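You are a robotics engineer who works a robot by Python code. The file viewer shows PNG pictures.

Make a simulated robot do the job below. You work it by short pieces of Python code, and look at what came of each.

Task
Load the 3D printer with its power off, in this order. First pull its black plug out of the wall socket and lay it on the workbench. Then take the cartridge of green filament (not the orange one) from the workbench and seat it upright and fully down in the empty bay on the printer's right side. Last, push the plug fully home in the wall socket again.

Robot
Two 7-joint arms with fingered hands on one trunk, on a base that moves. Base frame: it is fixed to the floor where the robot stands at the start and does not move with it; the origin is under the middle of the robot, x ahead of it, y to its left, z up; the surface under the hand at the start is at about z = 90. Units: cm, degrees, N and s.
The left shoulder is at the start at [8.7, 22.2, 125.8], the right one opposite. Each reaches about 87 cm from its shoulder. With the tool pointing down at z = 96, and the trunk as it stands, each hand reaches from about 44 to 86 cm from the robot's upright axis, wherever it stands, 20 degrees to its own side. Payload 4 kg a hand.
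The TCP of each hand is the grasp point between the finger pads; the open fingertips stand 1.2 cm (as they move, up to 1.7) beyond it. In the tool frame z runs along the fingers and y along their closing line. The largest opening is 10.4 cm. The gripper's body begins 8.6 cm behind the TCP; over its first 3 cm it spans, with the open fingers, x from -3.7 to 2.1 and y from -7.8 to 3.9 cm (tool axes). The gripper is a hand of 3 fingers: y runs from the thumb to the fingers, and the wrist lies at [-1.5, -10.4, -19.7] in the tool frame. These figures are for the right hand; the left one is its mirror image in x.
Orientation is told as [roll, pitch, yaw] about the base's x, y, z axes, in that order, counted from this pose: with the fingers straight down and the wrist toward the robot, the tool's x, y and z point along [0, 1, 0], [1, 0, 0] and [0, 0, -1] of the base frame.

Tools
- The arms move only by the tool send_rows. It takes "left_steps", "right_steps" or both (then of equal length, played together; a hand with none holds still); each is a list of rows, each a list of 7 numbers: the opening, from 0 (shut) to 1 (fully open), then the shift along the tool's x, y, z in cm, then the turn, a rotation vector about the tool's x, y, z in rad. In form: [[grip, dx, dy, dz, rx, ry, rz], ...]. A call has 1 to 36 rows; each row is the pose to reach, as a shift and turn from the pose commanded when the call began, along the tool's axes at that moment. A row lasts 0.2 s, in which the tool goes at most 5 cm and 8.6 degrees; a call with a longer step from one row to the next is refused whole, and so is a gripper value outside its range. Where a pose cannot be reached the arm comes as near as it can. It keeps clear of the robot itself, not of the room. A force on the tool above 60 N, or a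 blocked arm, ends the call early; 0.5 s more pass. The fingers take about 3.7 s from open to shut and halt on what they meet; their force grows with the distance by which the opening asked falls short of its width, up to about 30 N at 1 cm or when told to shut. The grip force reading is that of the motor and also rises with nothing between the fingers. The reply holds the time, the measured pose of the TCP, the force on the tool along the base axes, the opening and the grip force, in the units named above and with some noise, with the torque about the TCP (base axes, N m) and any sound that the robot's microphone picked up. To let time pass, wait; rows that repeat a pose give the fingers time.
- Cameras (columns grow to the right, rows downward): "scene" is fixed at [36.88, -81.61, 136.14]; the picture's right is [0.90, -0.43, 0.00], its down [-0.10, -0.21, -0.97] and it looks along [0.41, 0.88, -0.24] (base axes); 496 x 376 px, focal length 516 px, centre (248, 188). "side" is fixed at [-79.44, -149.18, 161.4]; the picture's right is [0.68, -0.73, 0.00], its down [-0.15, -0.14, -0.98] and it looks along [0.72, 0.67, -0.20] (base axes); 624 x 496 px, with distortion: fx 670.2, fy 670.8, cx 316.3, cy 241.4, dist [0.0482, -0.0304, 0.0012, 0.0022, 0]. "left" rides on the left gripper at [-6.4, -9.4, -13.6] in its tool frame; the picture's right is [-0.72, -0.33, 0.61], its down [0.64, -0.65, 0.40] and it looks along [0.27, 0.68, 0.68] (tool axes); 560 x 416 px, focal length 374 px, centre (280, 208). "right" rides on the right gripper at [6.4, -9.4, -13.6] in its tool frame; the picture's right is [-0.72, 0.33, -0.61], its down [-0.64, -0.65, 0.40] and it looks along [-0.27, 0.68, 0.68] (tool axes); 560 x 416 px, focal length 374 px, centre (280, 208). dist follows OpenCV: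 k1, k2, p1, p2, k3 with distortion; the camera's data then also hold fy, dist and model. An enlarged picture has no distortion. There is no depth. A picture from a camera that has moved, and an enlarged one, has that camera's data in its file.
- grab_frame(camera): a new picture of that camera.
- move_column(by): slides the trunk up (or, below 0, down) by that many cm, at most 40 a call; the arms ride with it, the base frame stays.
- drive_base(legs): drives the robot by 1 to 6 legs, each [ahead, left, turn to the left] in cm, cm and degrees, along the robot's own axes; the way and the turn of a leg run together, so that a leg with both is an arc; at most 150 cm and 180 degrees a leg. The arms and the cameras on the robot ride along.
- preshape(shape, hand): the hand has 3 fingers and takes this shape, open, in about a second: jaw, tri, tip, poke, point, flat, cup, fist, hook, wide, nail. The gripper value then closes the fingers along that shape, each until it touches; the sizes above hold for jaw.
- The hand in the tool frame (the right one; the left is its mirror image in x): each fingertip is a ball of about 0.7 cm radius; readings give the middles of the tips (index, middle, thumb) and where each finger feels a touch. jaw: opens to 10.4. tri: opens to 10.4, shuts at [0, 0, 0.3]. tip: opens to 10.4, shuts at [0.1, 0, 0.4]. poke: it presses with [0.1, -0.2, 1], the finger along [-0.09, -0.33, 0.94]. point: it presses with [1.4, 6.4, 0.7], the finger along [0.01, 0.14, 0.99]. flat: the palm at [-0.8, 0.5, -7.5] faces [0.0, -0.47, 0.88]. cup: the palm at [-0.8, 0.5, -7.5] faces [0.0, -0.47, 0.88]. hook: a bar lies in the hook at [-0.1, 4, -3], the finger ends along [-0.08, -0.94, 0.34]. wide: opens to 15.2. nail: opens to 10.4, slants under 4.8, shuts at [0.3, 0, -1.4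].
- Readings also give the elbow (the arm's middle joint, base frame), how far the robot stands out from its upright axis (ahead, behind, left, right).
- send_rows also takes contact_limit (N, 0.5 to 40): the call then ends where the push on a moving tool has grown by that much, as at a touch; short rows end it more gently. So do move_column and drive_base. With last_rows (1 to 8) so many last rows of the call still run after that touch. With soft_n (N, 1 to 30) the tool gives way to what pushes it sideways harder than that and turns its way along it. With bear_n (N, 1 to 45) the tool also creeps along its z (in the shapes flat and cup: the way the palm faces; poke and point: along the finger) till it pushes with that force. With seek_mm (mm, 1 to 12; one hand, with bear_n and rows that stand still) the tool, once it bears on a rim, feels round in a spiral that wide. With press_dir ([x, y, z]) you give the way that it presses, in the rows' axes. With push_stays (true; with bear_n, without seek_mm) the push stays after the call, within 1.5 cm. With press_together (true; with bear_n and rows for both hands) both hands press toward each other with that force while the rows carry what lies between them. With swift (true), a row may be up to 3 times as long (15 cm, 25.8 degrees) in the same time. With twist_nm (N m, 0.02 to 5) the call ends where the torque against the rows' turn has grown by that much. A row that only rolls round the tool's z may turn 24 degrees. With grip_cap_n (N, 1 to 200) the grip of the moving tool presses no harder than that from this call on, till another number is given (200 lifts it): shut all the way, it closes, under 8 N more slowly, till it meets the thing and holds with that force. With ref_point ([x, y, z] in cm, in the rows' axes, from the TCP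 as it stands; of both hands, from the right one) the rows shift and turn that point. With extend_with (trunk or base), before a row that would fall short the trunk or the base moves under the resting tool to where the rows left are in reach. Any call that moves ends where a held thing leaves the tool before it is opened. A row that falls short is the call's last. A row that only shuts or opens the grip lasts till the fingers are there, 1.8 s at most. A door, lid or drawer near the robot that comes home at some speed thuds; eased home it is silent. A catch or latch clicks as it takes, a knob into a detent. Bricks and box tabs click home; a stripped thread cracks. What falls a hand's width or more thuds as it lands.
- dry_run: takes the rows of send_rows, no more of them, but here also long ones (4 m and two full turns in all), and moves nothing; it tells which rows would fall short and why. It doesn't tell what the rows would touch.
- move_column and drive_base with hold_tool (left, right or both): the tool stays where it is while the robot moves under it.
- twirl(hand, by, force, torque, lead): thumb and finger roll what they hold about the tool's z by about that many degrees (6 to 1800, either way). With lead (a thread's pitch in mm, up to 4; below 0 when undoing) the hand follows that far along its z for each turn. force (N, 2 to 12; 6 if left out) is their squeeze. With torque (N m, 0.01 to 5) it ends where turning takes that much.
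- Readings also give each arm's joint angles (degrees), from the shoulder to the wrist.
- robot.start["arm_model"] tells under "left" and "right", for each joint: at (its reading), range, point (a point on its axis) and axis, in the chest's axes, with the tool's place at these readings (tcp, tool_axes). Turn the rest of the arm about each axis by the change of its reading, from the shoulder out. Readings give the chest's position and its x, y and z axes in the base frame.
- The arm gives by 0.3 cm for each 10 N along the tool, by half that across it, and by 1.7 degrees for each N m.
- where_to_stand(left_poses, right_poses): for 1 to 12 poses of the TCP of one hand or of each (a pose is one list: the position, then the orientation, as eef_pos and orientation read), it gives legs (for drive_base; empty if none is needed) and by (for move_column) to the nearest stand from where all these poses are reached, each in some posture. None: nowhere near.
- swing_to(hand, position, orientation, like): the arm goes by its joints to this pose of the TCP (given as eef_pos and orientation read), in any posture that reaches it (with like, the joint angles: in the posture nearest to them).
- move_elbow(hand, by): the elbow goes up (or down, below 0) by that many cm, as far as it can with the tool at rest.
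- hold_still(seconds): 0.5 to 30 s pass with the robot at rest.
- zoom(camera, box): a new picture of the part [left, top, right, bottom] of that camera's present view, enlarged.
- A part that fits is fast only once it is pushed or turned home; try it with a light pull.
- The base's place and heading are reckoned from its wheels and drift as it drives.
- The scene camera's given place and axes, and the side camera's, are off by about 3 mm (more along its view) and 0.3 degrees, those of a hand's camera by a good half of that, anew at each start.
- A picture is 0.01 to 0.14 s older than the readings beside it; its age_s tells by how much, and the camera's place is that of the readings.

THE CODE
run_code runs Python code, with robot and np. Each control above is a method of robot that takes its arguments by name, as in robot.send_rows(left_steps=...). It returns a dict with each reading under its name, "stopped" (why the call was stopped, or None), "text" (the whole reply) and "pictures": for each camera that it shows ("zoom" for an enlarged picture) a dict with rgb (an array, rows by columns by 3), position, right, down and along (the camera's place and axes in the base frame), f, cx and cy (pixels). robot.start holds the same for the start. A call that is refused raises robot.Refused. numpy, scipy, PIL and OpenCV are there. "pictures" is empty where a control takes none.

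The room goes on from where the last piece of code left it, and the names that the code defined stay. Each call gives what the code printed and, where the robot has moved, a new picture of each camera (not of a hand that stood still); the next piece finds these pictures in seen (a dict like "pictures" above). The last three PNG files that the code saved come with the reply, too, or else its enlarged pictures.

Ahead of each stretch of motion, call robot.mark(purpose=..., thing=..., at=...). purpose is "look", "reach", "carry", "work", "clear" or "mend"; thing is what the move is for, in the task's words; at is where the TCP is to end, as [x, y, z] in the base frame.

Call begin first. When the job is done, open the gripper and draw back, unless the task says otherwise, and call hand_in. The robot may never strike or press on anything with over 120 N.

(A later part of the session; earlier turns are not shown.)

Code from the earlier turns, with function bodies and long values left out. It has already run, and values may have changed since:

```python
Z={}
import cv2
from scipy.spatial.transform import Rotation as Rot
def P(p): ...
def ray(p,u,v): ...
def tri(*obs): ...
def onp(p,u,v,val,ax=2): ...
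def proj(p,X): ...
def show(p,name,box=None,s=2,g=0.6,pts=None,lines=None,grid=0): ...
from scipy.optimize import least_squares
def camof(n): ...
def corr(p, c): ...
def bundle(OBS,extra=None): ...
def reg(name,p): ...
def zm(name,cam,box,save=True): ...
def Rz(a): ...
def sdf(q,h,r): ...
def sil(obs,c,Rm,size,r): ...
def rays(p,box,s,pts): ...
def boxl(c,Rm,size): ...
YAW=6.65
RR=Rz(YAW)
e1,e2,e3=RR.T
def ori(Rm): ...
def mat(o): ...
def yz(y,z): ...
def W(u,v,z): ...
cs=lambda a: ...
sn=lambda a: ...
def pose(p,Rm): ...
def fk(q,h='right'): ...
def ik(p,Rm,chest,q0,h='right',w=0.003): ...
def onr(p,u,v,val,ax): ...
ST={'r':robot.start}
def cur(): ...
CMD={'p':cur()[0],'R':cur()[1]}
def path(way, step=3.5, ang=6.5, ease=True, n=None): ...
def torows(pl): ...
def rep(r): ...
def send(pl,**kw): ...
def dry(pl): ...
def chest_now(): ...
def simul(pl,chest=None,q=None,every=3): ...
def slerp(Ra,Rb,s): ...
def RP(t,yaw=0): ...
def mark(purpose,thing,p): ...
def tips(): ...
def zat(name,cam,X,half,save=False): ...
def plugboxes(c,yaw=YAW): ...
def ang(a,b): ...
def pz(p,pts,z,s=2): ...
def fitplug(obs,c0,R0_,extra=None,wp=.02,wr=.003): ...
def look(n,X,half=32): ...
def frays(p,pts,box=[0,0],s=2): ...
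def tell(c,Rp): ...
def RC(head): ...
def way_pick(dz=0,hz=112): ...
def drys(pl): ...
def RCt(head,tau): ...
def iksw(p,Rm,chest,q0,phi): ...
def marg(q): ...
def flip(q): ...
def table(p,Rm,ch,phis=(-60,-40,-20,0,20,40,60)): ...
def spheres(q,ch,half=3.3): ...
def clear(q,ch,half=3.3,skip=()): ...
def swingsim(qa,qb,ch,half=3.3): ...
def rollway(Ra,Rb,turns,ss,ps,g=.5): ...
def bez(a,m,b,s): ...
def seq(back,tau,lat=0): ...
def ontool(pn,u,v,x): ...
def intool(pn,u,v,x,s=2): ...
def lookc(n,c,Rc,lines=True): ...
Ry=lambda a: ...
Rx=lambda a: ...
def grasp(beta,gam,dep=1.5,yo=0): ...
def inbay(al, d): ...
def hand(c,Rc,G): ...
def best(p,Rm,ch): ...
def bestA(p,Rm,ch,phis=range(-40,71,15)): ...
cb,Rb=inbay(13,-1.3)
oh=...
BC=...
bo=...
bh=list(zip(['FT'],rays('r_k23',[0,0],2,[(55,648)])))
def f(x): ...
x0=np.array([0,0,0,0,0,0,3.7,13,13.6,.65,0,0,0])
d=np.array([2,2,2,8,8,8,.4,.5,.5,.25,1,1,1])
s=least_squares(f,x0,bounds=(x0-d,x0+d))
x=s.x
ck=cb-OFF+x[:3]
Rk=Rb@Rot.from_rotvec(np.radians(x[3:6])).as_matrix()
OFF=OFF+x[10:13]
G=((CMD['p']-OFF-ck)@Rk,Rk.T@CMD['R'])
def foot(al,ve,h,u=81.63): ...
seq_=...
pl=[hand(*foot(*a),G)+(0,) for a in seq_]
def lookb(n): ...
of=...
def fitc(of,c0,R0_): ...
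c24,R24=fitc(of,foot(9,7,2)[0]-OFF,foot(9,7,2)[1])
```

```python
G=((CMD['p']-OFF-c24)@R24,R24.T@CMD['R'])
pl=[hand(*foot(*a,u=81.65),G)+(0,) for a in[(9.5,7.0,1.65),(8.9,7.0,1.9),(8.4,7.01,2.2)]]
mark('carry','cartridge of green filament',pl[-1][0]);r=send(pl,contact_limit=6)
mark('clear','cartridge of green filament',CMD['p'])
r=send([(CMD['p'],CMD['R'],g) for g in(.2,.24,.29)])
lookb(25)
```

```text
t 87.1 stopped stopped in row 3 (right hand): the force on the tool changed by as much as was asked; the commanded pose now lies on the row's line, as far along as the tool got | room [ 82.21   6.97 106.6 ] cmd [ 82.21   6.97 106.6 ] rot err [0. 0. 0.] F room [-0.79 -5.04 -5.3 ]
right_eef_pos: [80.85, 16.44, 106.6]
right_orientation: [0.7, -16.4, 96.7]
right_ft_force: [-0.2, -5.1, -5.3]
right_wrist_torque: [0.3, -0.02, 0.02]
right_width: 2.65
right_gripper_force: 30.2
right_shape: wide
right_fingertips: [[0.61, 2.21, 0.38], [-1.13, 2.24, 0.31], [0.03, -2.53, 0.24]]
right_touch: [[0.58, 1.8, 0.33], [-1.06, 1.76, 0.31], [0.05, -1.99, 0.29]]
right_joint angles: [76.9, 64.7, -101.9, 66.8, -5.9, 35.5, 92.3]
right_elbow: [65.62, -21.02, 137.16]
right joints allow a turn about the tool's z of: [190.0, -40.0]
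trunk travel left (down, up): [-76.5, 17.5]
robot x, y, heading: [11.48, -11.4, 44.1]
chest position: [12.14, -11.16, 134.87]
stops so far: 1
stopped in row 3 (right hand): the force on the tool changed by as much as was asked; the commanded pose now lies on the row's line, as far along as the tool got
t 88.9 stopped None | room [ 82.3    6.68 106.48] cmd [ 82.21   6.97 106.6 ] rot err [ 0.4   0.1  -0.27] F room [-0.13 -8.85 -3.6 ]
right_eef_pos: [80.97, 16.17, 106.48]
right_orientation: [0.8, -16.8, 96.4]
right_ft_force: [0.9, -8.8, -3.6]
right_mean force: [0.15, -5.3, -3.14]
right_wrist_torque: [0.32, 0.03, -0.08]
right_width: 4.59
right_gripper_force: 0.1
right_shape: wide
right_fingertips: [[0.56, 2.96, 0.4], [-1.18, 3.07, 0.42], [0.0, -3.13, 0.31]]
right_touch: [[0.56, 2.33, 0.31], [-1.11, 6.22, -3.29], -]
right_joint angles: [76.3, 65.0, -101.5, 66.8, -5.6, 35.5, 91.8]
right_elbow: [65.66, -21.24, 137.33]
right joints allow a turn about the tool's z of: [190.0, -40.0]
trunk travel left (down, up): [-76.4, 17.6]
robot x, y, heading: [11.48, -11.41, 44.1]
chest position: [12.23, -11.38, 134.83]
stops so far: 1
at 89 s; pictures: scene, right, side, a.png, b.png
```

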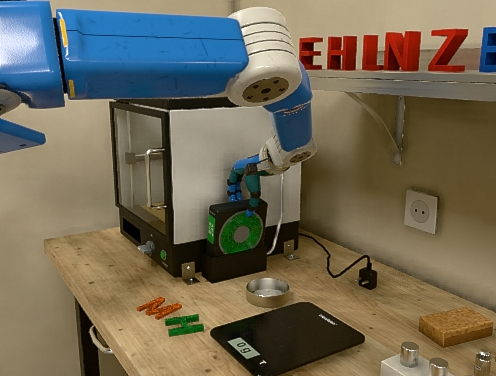

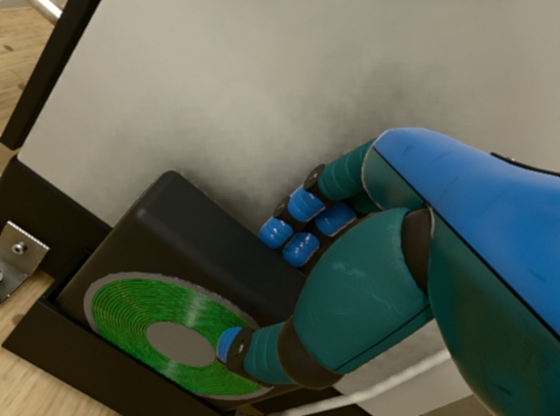

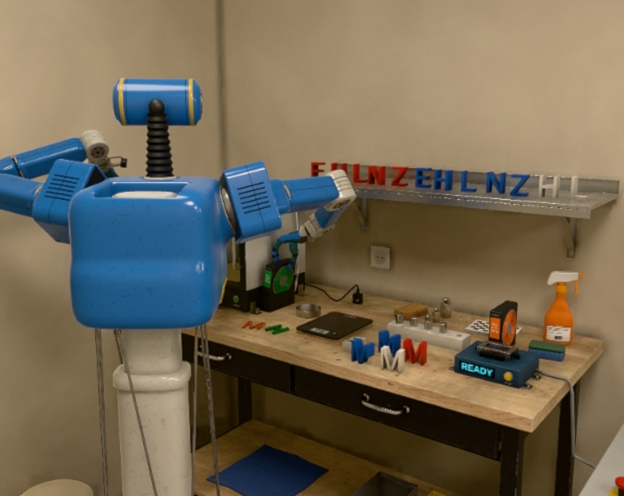

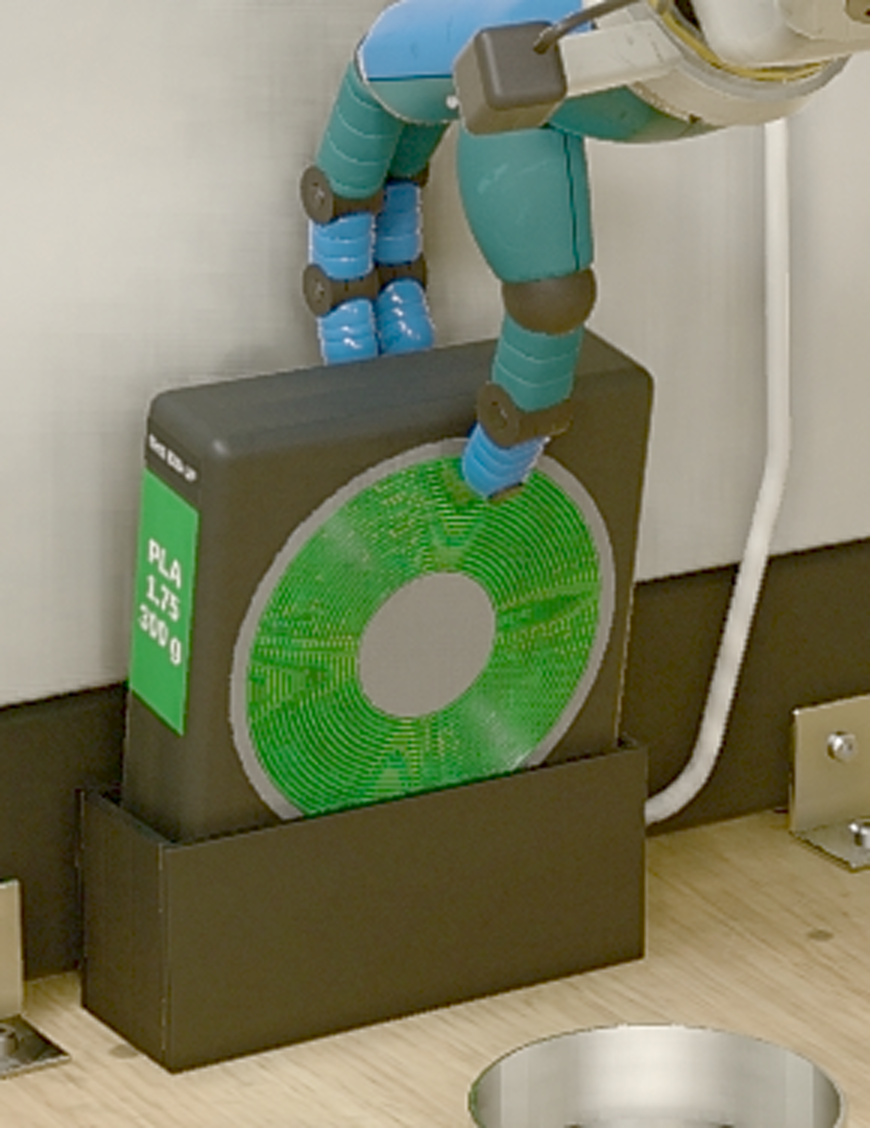

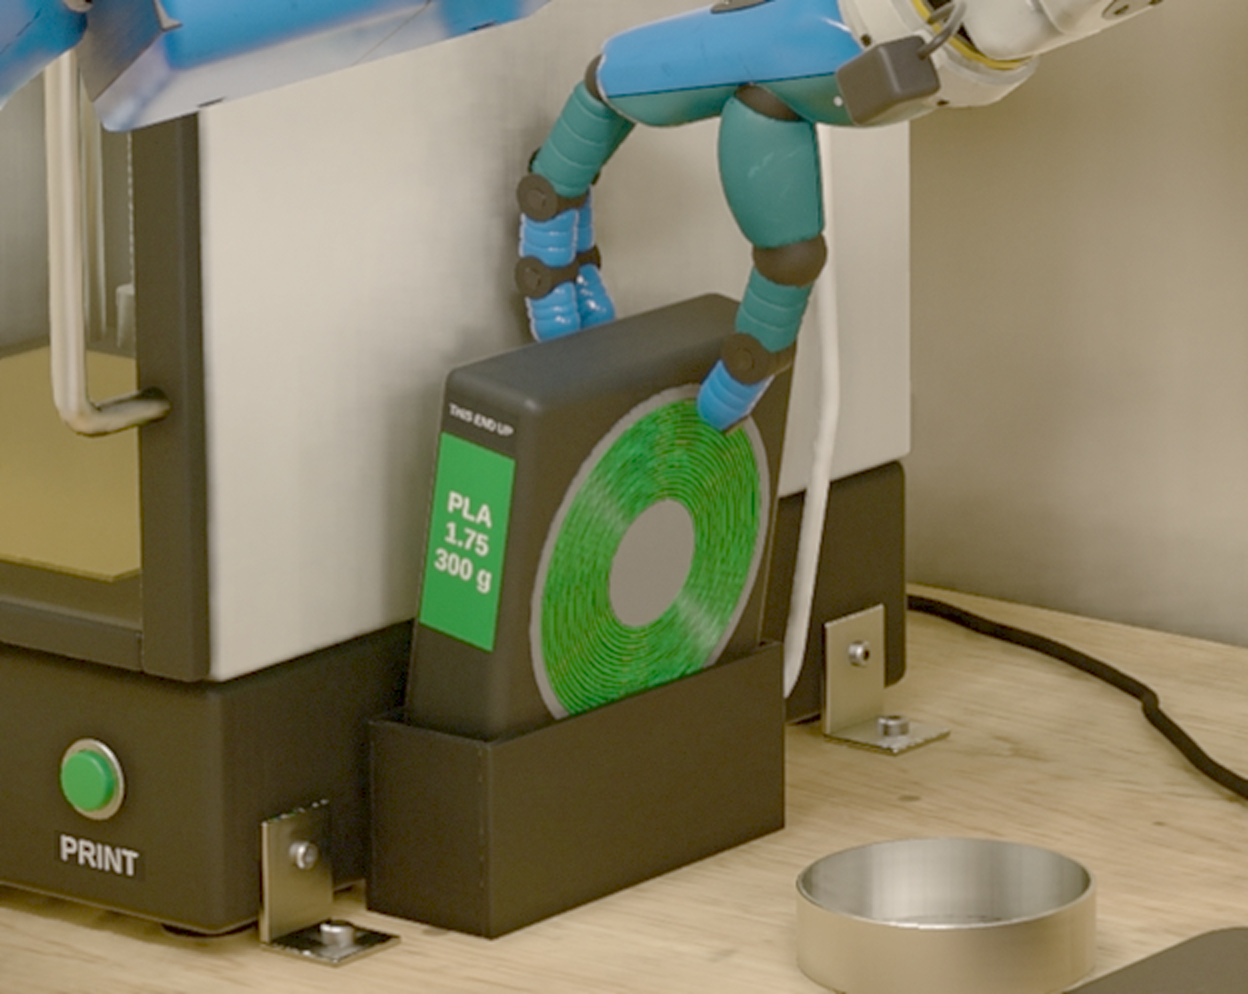

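```python
p0,Rm=cur();ft=np.array([0,3,.4]);f0=p0+Rm@ft
pl=[]
for a,dz,dv in[(4,0,-.15),(7,.25,-.1),(9,.6,0),(10,1.0,.05),(10,1.5,0)]:
    Rn=Rot.from_rotvec(np.radians(a)*e1).as_matrix()@Rm;pl.append((f0+dz*e3+dv*e2-Rn@ft,Rn,.29))
mark('clear','cartridge of green filament',pl[-1][0]);r=send(pl)
lookb(26)
```

```text
t 90.4 stopped None | room [ 82.28   7.04 107.78] cmd [ 82.3    6.81 107.47] rot err [-1.1  -0.4  -0.28] F room [ 1.63 -4.12 -1.  ]
right_eef_pos: [80.91, 16.52, 107.78]
right_orientation: [0.4, -25.7, 96.3]
right_ft_force: [2.1, -3.9, -1.0]
right_wrist_torque: [0.07, 0.09, -0.1]
right_width: 4.73
right_gripper_force: 0.0
right_shape: wide
right_fingertips: [[0.5, 2.84, 0.3], [-1.12, 3.14, 0.42], [0.0, -3.13, 0.31]]
right_touch: [-, [-1.14, 5.27, -0.41], -]
right_joint angles: [68.6, 67.1, -91.4, 67.9, 0.9, 36.2, 82.1]
right_elbow: [65.36, -23.45, 134.77]
right joints allow a turn about the tool's z of: [210.0, -50.0]
trunk travel left (down, up): [-76.4, 17.6]
robot x, y, heading: [11.48, -11.4, 44.1]
chest position: [12.09, -11.14, 134.78]
stops so far: 1
at 90 s; pictures: scene, right, side, a.png, b.png
```

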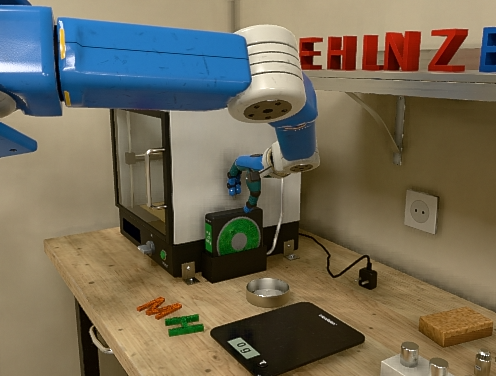

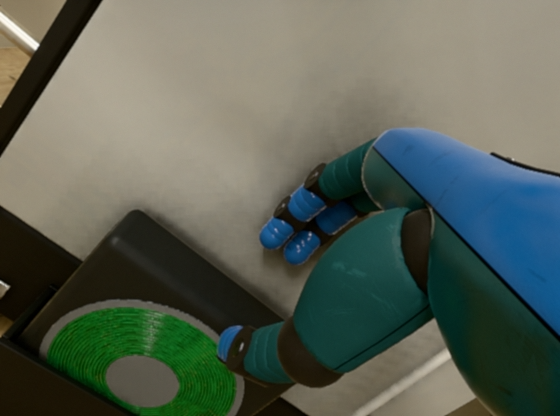

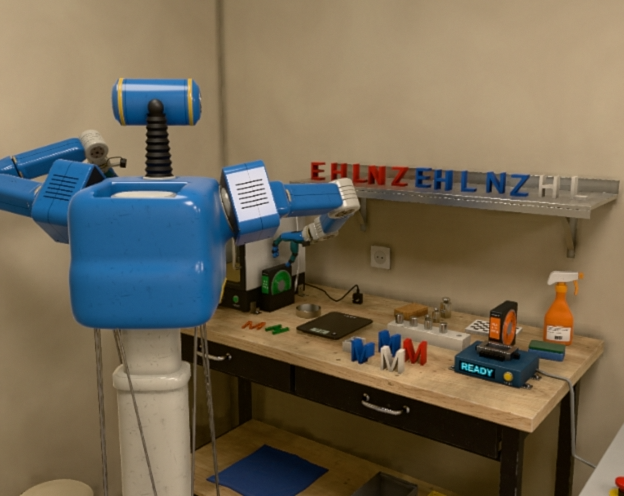

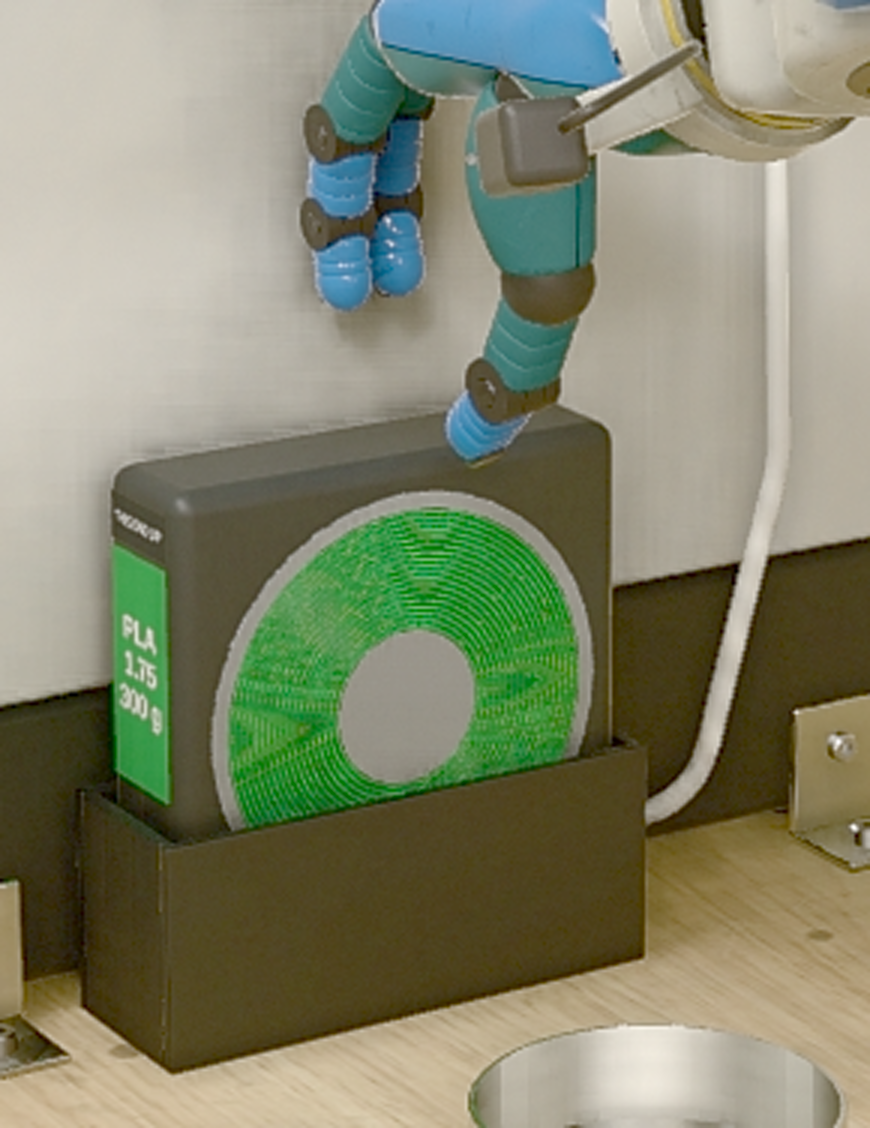

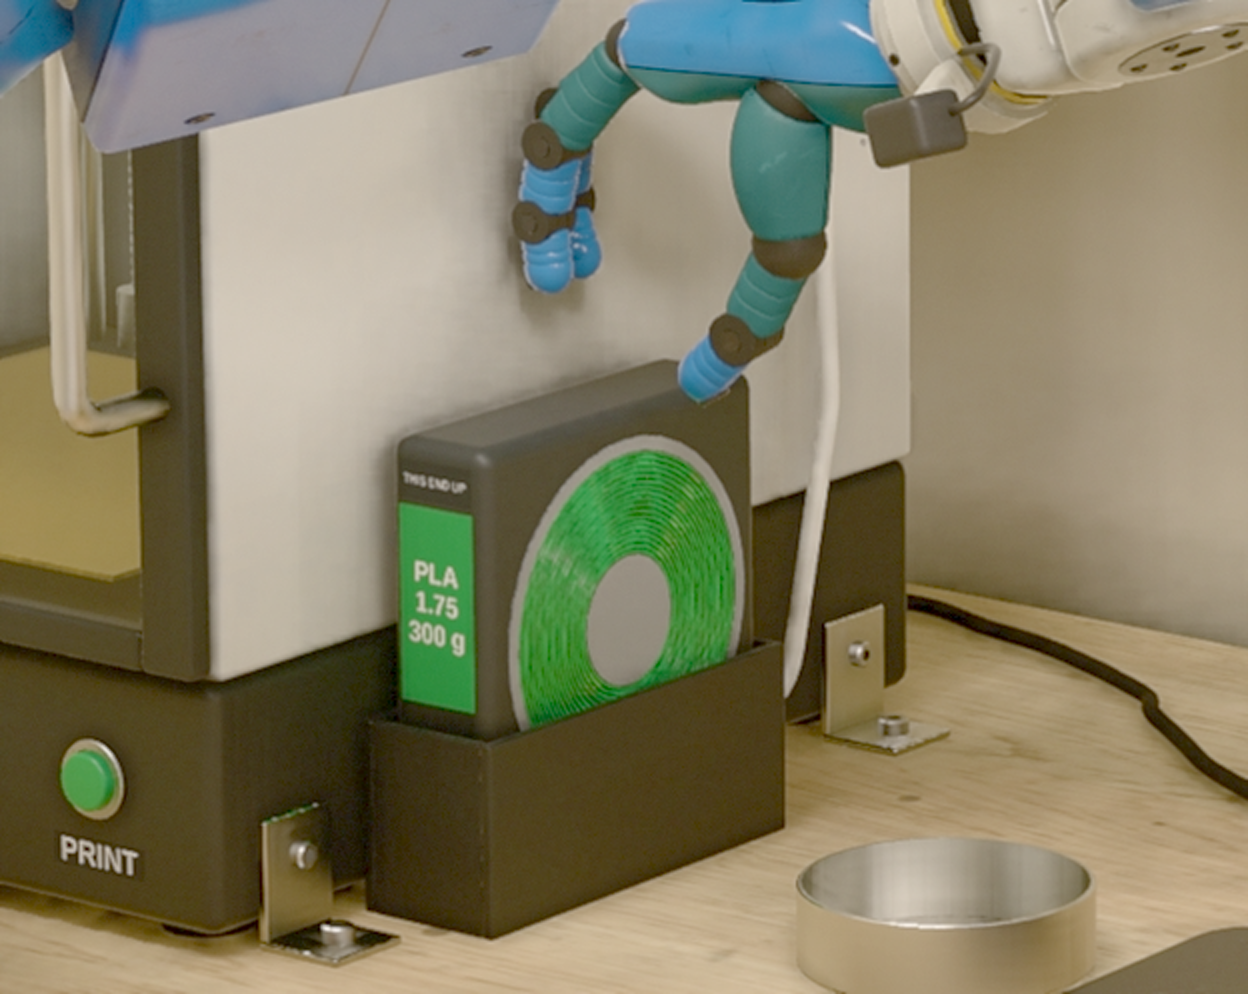

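```python
of=rays('s_k26',[110,0],3,[(111,510),(113,620),(116,780),(612,560),(611,470),(606,429),(580,412),(430,413),(280,440),(150,459),(118,473),(612,700)])
of+=rays('d_k26',[0,0],2,[(397,470),(399,580),(401,690),(405,438),(450,423),(550,393),(650,362),(748,410),(750,480),(752,600)])
c26,R26=fitc(of,W(81.6,8.75,97.2),RR@Rz(90))
print('label',tri(('d_k26',473/2,517/2),('s_k26',110+167/3,572/3))[0]@RR,tri(('d_k26',476/2,714/2),('s_k26',110+171/3,806/3))[0]@RR,'(on bench: 101.25, 95.2)')
print('ring if centred',onr('l_bay',264,200,81.62,0))
# inner rear floor edge seen by the left camera at the start
print('floor',[onr('l_bay',110+x/3,30+y/3,88.32,0) for x,y in[(255,365),(310,318)]])
```

```text
[ 0.01  0.03  0.05  0.04  0.01 -0.02  0.02  0.   -0.04  0.04 -0.02  0.05
 -0.03 -0.01  0.01  0.    0.   -0.01  0.01 -0.04 -0.01 -0.  ]
corners [[75.14  6.8  90.86]
 [88.16  6.82 90.88]
 [75.14 10.55 90.83]
 [88.16 10.57 90.85]]
corners [[ 75.12   6.92 104.4 ]
 [ 88.14   6.93 104.42]
 [ 75.12  10.66 104.37]
 [ 88.14  10.68 104.38]]
up [-0.    0.01  1.  ]
label [ 75.24   7.41 102.34] [75.24  7.4  96.3 ] (on bench: 101.25, 95.2)
ring if centred [81.62  8.89 90.94]
floor [array([88.32,  9.15, 90.4 ]), array([88.32,  7.93, 90.21])]
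at 90 s; pictures: none, as the robot has not moved
```

```python
CMD['p'],CMD['R']=cur()[0]+.12*e2,cur()[1]
RPR=yz(cs(36)*e2+sn(36)*e3,sn(36)*e2-cs(36)*e3);th=np.array([0,-.8,.3])
ppr=W(81.65,7.8,104.4+.75)+OFF-RPR@th
pl=path([(ppr+W(0,-.8,1.3),slerp(CMD['R'],RPR,.7),.08),(ppr+.35*e3,RPR,.01)],n=7);print([np.round(p@RR,1) for p,_,_ in pl],cur()[0]@RR)
for p,Rm,g in pl:
    h=g*15.2/2+.75;print(round(g,2),[round(float((p+Rm@np.array(k)-OFF)@e2),2) for k in((0,4.8+.46*h,-2.55-.24*h),(0,2.6+.85*h,-.4))],(p+Rm@np.array([0,-h,.3])-OFF)@RR)
```

```text
[array([ 82.2,   7.2, 107.8]), array([ 82.1,   7.3, 107.7]), array([ 81.9,   7.5, 107.6]), array([ 81.8,   7.8, 107.3]), array([ 81.8,   8.2, 107. ]), array([ 81.8,   8.6, 106.5]), array([ 81.8,   8.8, 106.3])] [ 82.28   7.04 107.78]
0.27 [10.67, 10.93] [ 82.01   4.28 106.22]
0.23 [10.53, 10.72] [ 81.87   4.71 106.26]
0.17 [10.45, 10.54] [ 81.74   5.37 106.25]
0.11 [10.45, 10.44] [ 81.66   6.1  106.21]
0.06 [10.53, 10.44] [ 81.65   6.83 106.05]
0.03 [10.73, 10.61] [ 81.65   7.46 105.68]
0.01 [10.85, 10.71] [ 81.65   7.78 105.48]
at 90 s; pictures: none, as the robot has not moved
```

```python
pl=[(p-.12*e2,Rm,g) for p,Rm,g in pl]
mark('work','cartridge of green filament',ppr);r=send(pl)
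if not r['stopped']:
    r=send([(CMD['p'],CMD['R'],.01)]*7,bear_n=16,press_dir=[float(a) for a in CMD['R'].T@(-e3)])
lookb(27)
def shift(a,b,box):
    A,B=[cv2.cvtColor(np.array(Z[n]['rgb']).astype(np.uint8),cv2.COLOR_RGB2GRAY).astype(np.float32) for n in(a,b)]
    t=A[box[1]:box[3],box[0]:box[2]];m=cv2.matchTemplate(B[box[1]-20:box[3]+20,box[0]-20:box[2]+20],t,cv2.TM_CCOEFF_NORMED);return np.array(cv2.minMaxLoc(m)[3])-20,m.max()
print(shift('d_k26','d_k27',[203,235,235,335]))
```

```text
t 92.3 stopped None | room [ 81.7    8.57 106.21] cmd [ 81.84   8.68 106.25] rot err [ 0.   -0.08  0.29] F room [-0.64 -0.33  2.4 ]
right_eef_pos: [80.16, 17.97, 106.21]
right_orientation: [-0.1, -36.0, 97.0]
right_ft_force: [-0.6, -0.4, 2.4]
right_wrist_torque: [-0.04, -0.01, 0.0]
right_width: 0.01
right_gripper_force: 13.3
right_shape: wide
right_fingertips: [[0.6, 0.64, 0.56], [-1.05, 0.45, 0.45], [-0.07, -0.59, 0.28]]
right_touch: [-, -, [0.36, -0.68, 1.01]]
right_joint angles: [58.0, 63.2, -80.1, 63.8, 8.7, 39.8, 69.2]
right_elbow: [65.04, -23.7, 130.47]
right joints allow a turn about the tool's z of: [220.0, -40.0]
trunk travel left (down, up): [-76.4, 17.6]
robot x, y, heading: [11.48, -11.4, 44.1]
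chest position: [11.9, -11.11, 134.83]
stops so far: 1
t 94.2 stopped None | room [ 81.76   8.63 105.61] cmd [ 81.76   8.63 105.61] rot err [0. 0. 0.] F room [ 1.24 -1.45 14.9 ]
right_eef_pos: [80.21, 18.04, 105.61]
right_orientation: [-0.6, -36.7, 97.3]
right_ft_force: [1.4, -1.3, 14.9]
right_mean force: [1.15, -0.93, 10.07]
right_wrist_torque: [0.11, -0.09, -0.05]
right_width: 0.01
right_gripper_force: 5.1
right_shape: wide
right_fingertips: [[0.57, 0.18, 0.42], [-1.07, 0.53, 0.47], [-0.19, 0.17, -0.05]]
right_joint angles: [56.8, 61.6, -79.2, 61.6, 9.0, 40.6, 67.6]
right_elbow: [64.8, -23.06, 129.11]
right joints allow a turn about the tool's z of: [220.0, -40.0]
trunk travel left (down, up): [-76.4, 17.6]
robot x, y, heading: [11.48, -11.41, 44.1]
chest position: [11.76, -11.24, 134.93]
stops so far: 1
(array([-1,  0]), np.float32(0.98828965))
at 94 s; pictures: scene, right, left, side, a.png, b.png
```

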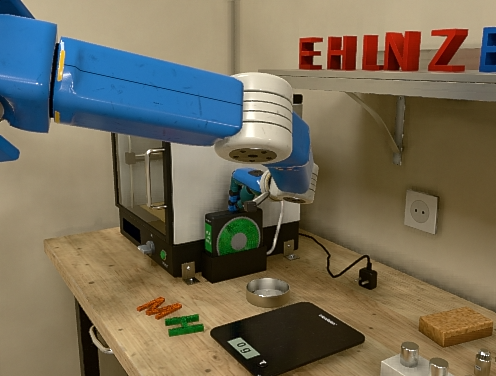

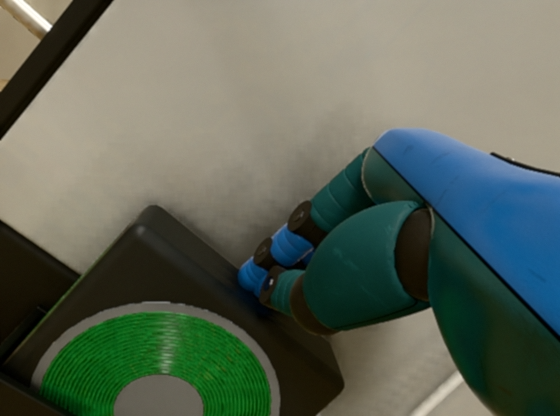

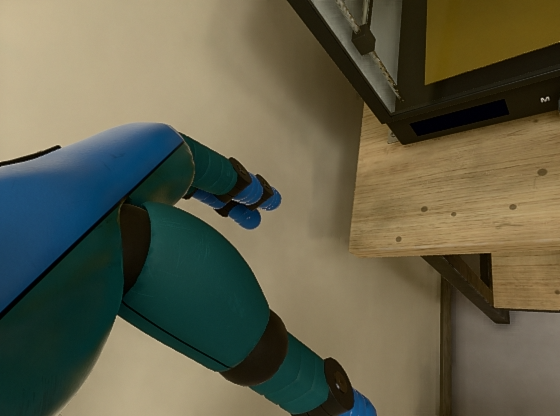

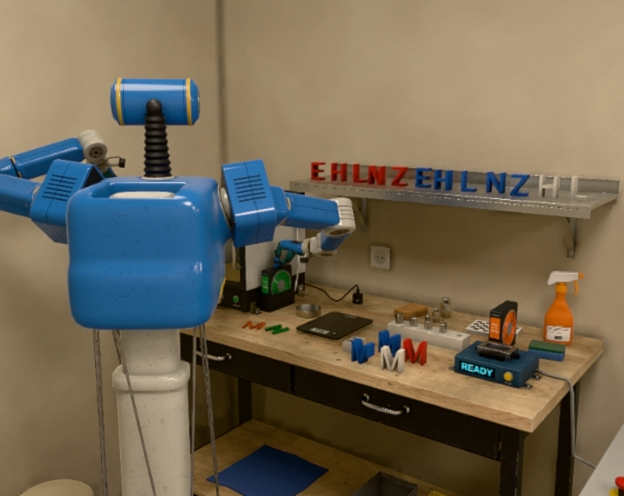

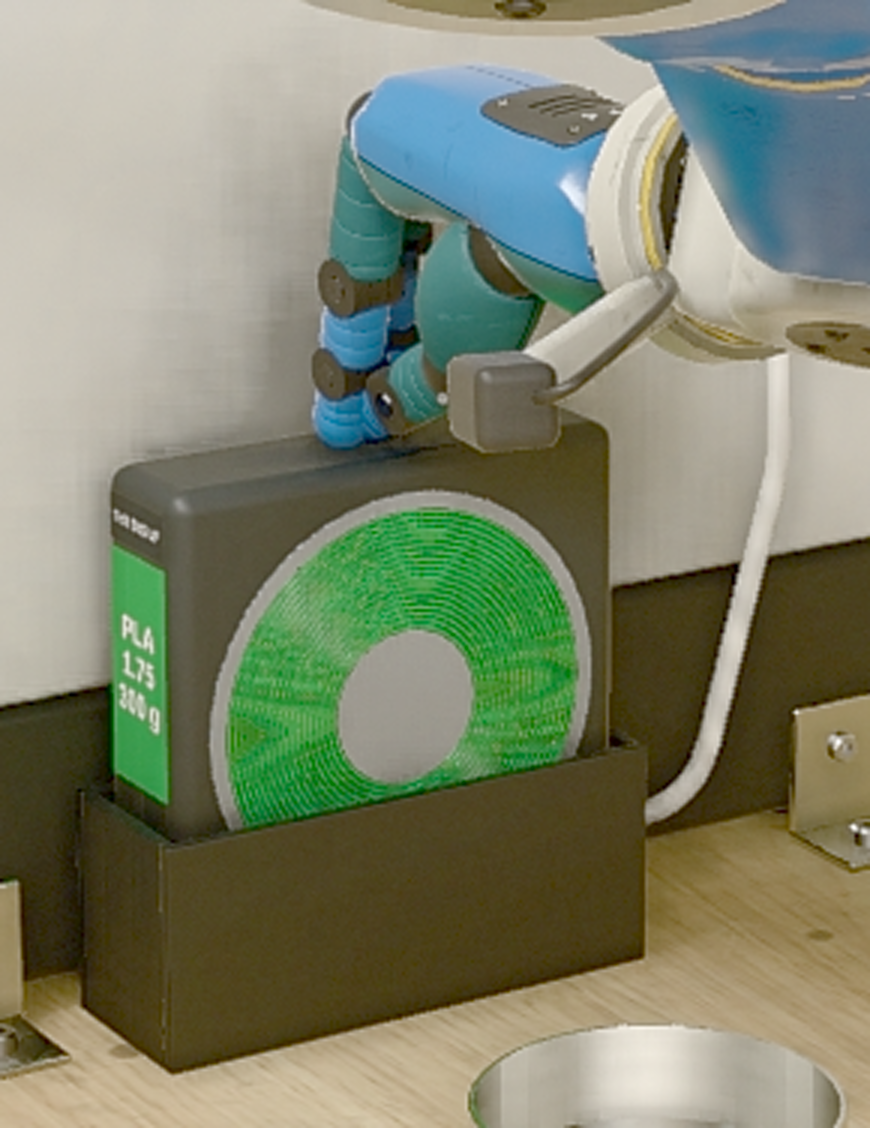

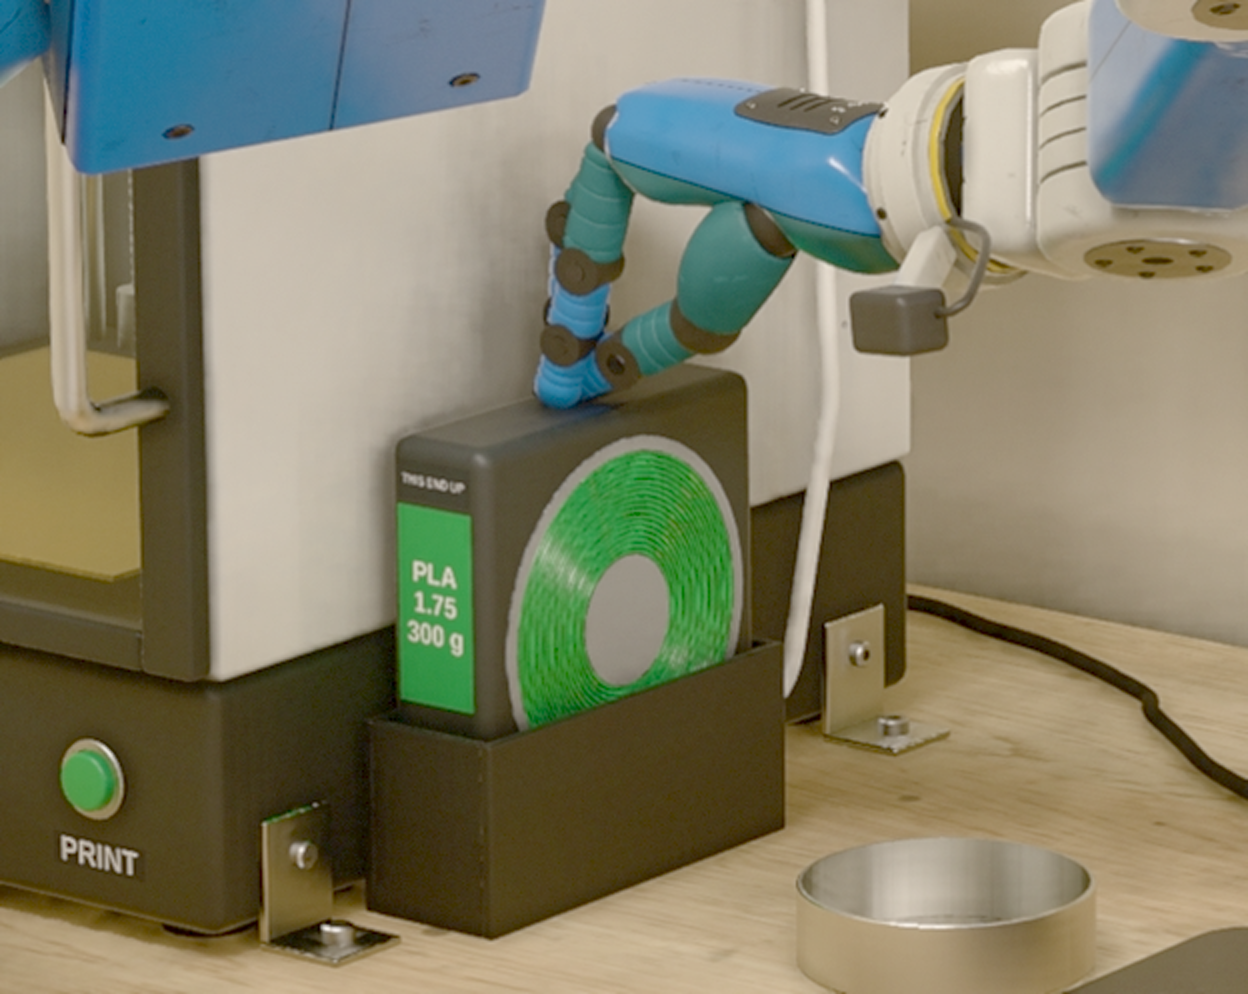

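```python
zat('s_p28','scene',W(102,-10,92),32);show('s_p28','a',g=.6)
zat('d_p28','side',W(102,-10,92),42);show('d_p28','b',g=.7)
def stand_of(res):
    x,y,h=ST['r']['robot x, y, heading'];P_=np.array([x,y,0.])
    if res['legs'] is None: return None
    for a,l,t in res['legs']: P_=P_+Rz(h)@np.array([a,l,0]);h+=t
    return np.round(P_@RR,1)[:2],round(h-YAW),res['by'],res['legs']
for P0 in(85,95,100,105,110,115):
    for v in(-12,-4):
        print(P0,v,stand_of(robot.where_to_stand(right_poses=[pose(W(102,v,92.3),RP(P0,7))])))
```

```text
85 -12 (array([26.6, -9.5]), 97, -10.0, [[15.0, -7.5, 0.0], [0.0, 0.0, 60.0]])
85 -4 (array([26.6, -9.5]), 97, -10.0, [[15.0, -7.5, 0.0], [0.0, 0.0, 60.0]])
95 -12 (array([26.6, -9.5]), 97, -20.0, [[15.0, -7.5, 0.0], [0.0, 0.0, 60.0]])
95 -4 (array([27.9,  1. ]), 97, -20.0, [[22.5, 0.0, 0.0], [0.0, 0.0, 60.0]])
100 -12 (array([26.6, -9.5]), 97, -20.0, [[15.0, -7.5, 0.0], [0.0, 0.0, 60.0]])
100 -4 (array([27.9,  1. ]), 97, -20.0, [[22.5, 0.0, 0.0], [0.0, 0.0, 60.0]])
105 -12 (array([26.6, -9.5]), 97, -20.0, [[15.0, -7.5, 0.0], [0.0, 0.0, 60.0]])
105 -4 (array([27.9,  1. ]), 97, -20.0, [[22.5, 0.0, 0.0], [0.0, 0.0, 60.0]])
110 -12 (array([26.6, -9.5]), 97, -20.0, [[15.0, -7.5, 0.0], [0.0, 0.0, 60.0]])
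110 -4 (array([27.9,  1. ]), 97, -20.0, [[22.5, 0.0, 0.0], [0.0, 0.0, 60.0]])
115 -12 None
115 -4 None
at 94 s; pictures: scene, side, a.png, b.png
```

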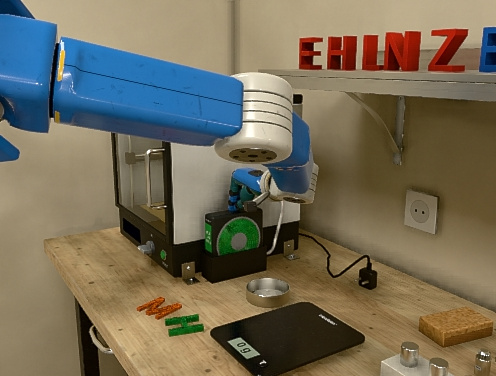

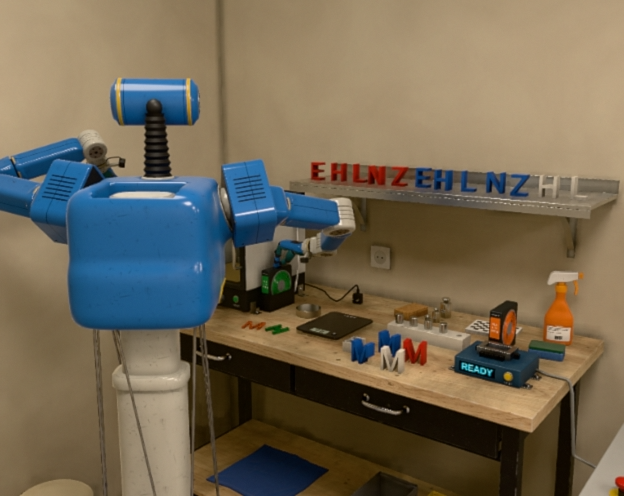

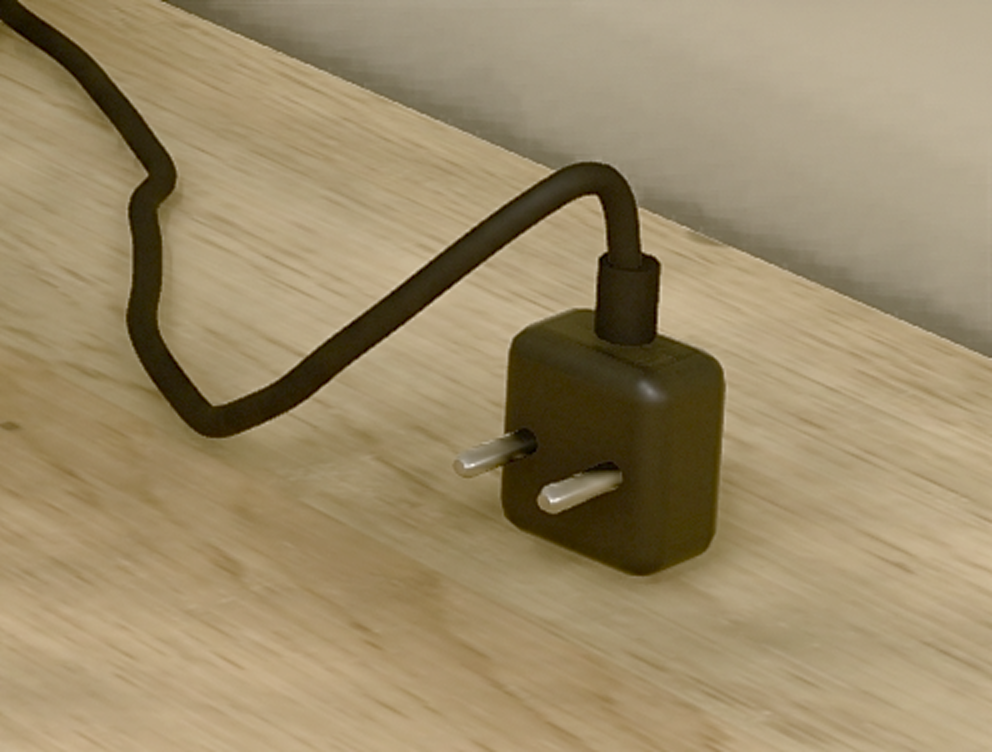

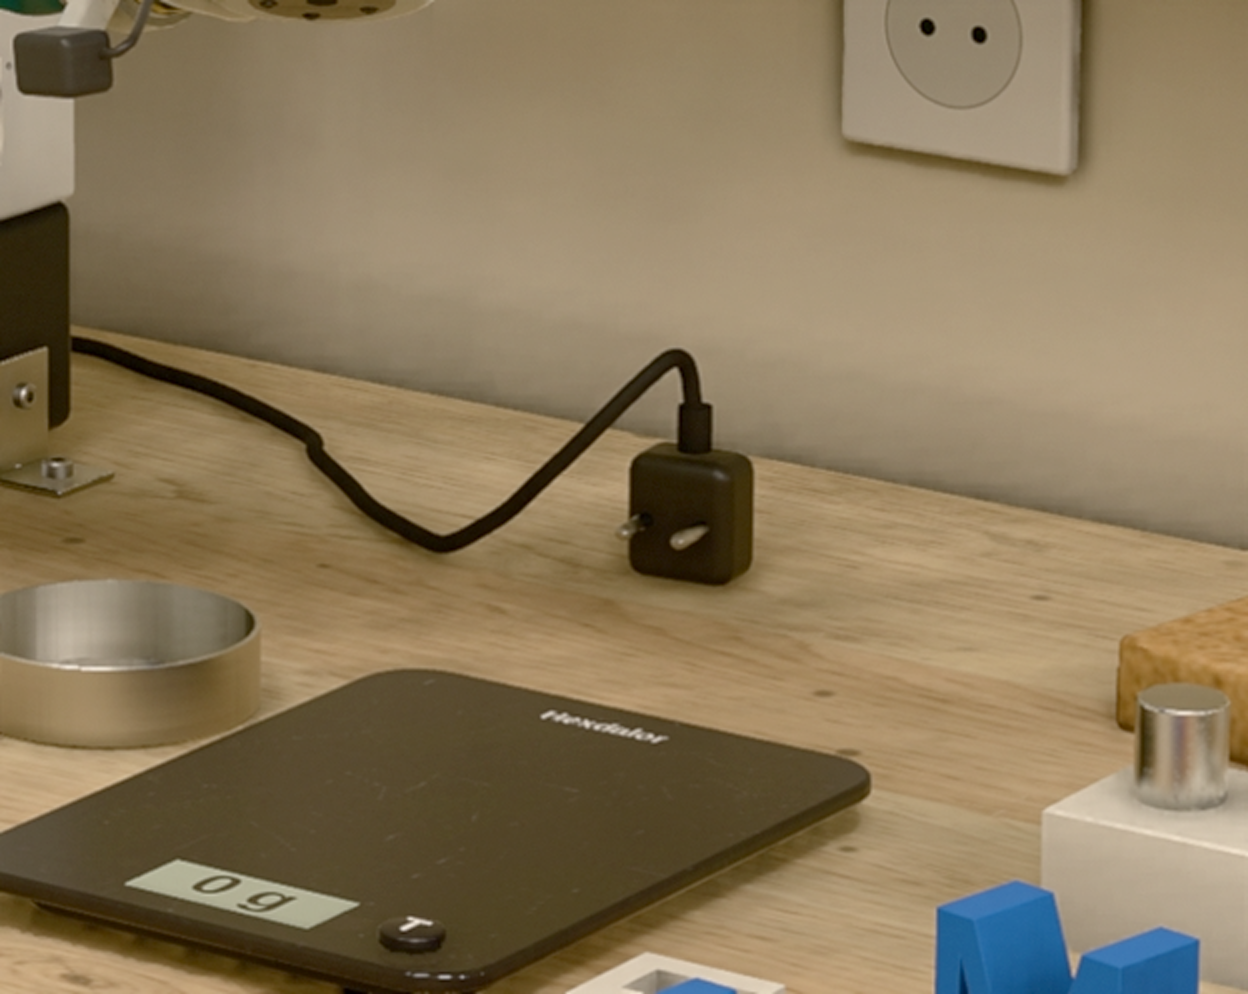

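```python
import inspect
p,R=cur(); print(p@RR, RR.T@R)
print(ST['r']['text'])
```

```text
[ 81.76   8.63 105.61] [[-1.   -0.01  0.  ]
 [-0.01  0.8   0.6 ]
 [-0.01  0.6  -0.8 ]]
time_s: 94.2
left_eef_pos: [28.78, 38.7, 129.52]
left_orientation: [0.0, 0.0, 43.9]
left_ft_force: [-0.7, 0.0, 0.9]
left_mean force: [0.1, 0.04, -0.11]
left_wrist_torque: [0.0, 0.0, 0.0]
left_width: 10.37
left_gripper_force: 0.0
left_shape: jaw
left_fingertips: [[-0.57, 5.77, 0.29], [1.06, 5.9, 0.44], [-0.02, -5.88, 0.19]]
left_joint angles: [54.9, 85.4, -25.1, 132.5, 78.8, -88.4, 59.9]
left_elbow: [-9.2, 40.8, 139.43]
right_eef_pos: [80.21, 18.04, 105.61]
right_orientation: [-0.6, -36.7, 97.3]
right_ft_force: [1.4, -1.3, 14.9]
right_mean force: [1.15, -0.93, 10.07]
right_wrist_torque: [0.11, -0.09, -0.05]
right_width: 0.01
right_gripper_force: 5.1
right_shape: wide
right_fingertips: [[0.57, 0.18, 0.42], [-1.07, 0.53, 0.47], [-0.19, 0.17, -0.05]]
right_joint angles: [56.8, 61.6, -79.2, 61.6, 9.0, 40.6, 67.6]
right_elbow: [64.8, -23.06, 129.11]
right joints allow a turn about the tool's z of: [220.0, -40.0]
trunk travel left (down, up): [-76.4, 17.6]
robot x, y, heading: [11.48, -11.41, 44.1]
stands out: [72.6, 34.2, 58.6, 52.4]
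chest position: [11.76, -11.24, 134.93]
chest axes: [[0.7204, 0.6936, 0.0008], [-0.6936, 0.7204, -0.0003], [-0.0008, -0.0004, 1.0]]
stops so far: 1
at 94 s; pictures: none, as the robot has not moved
```

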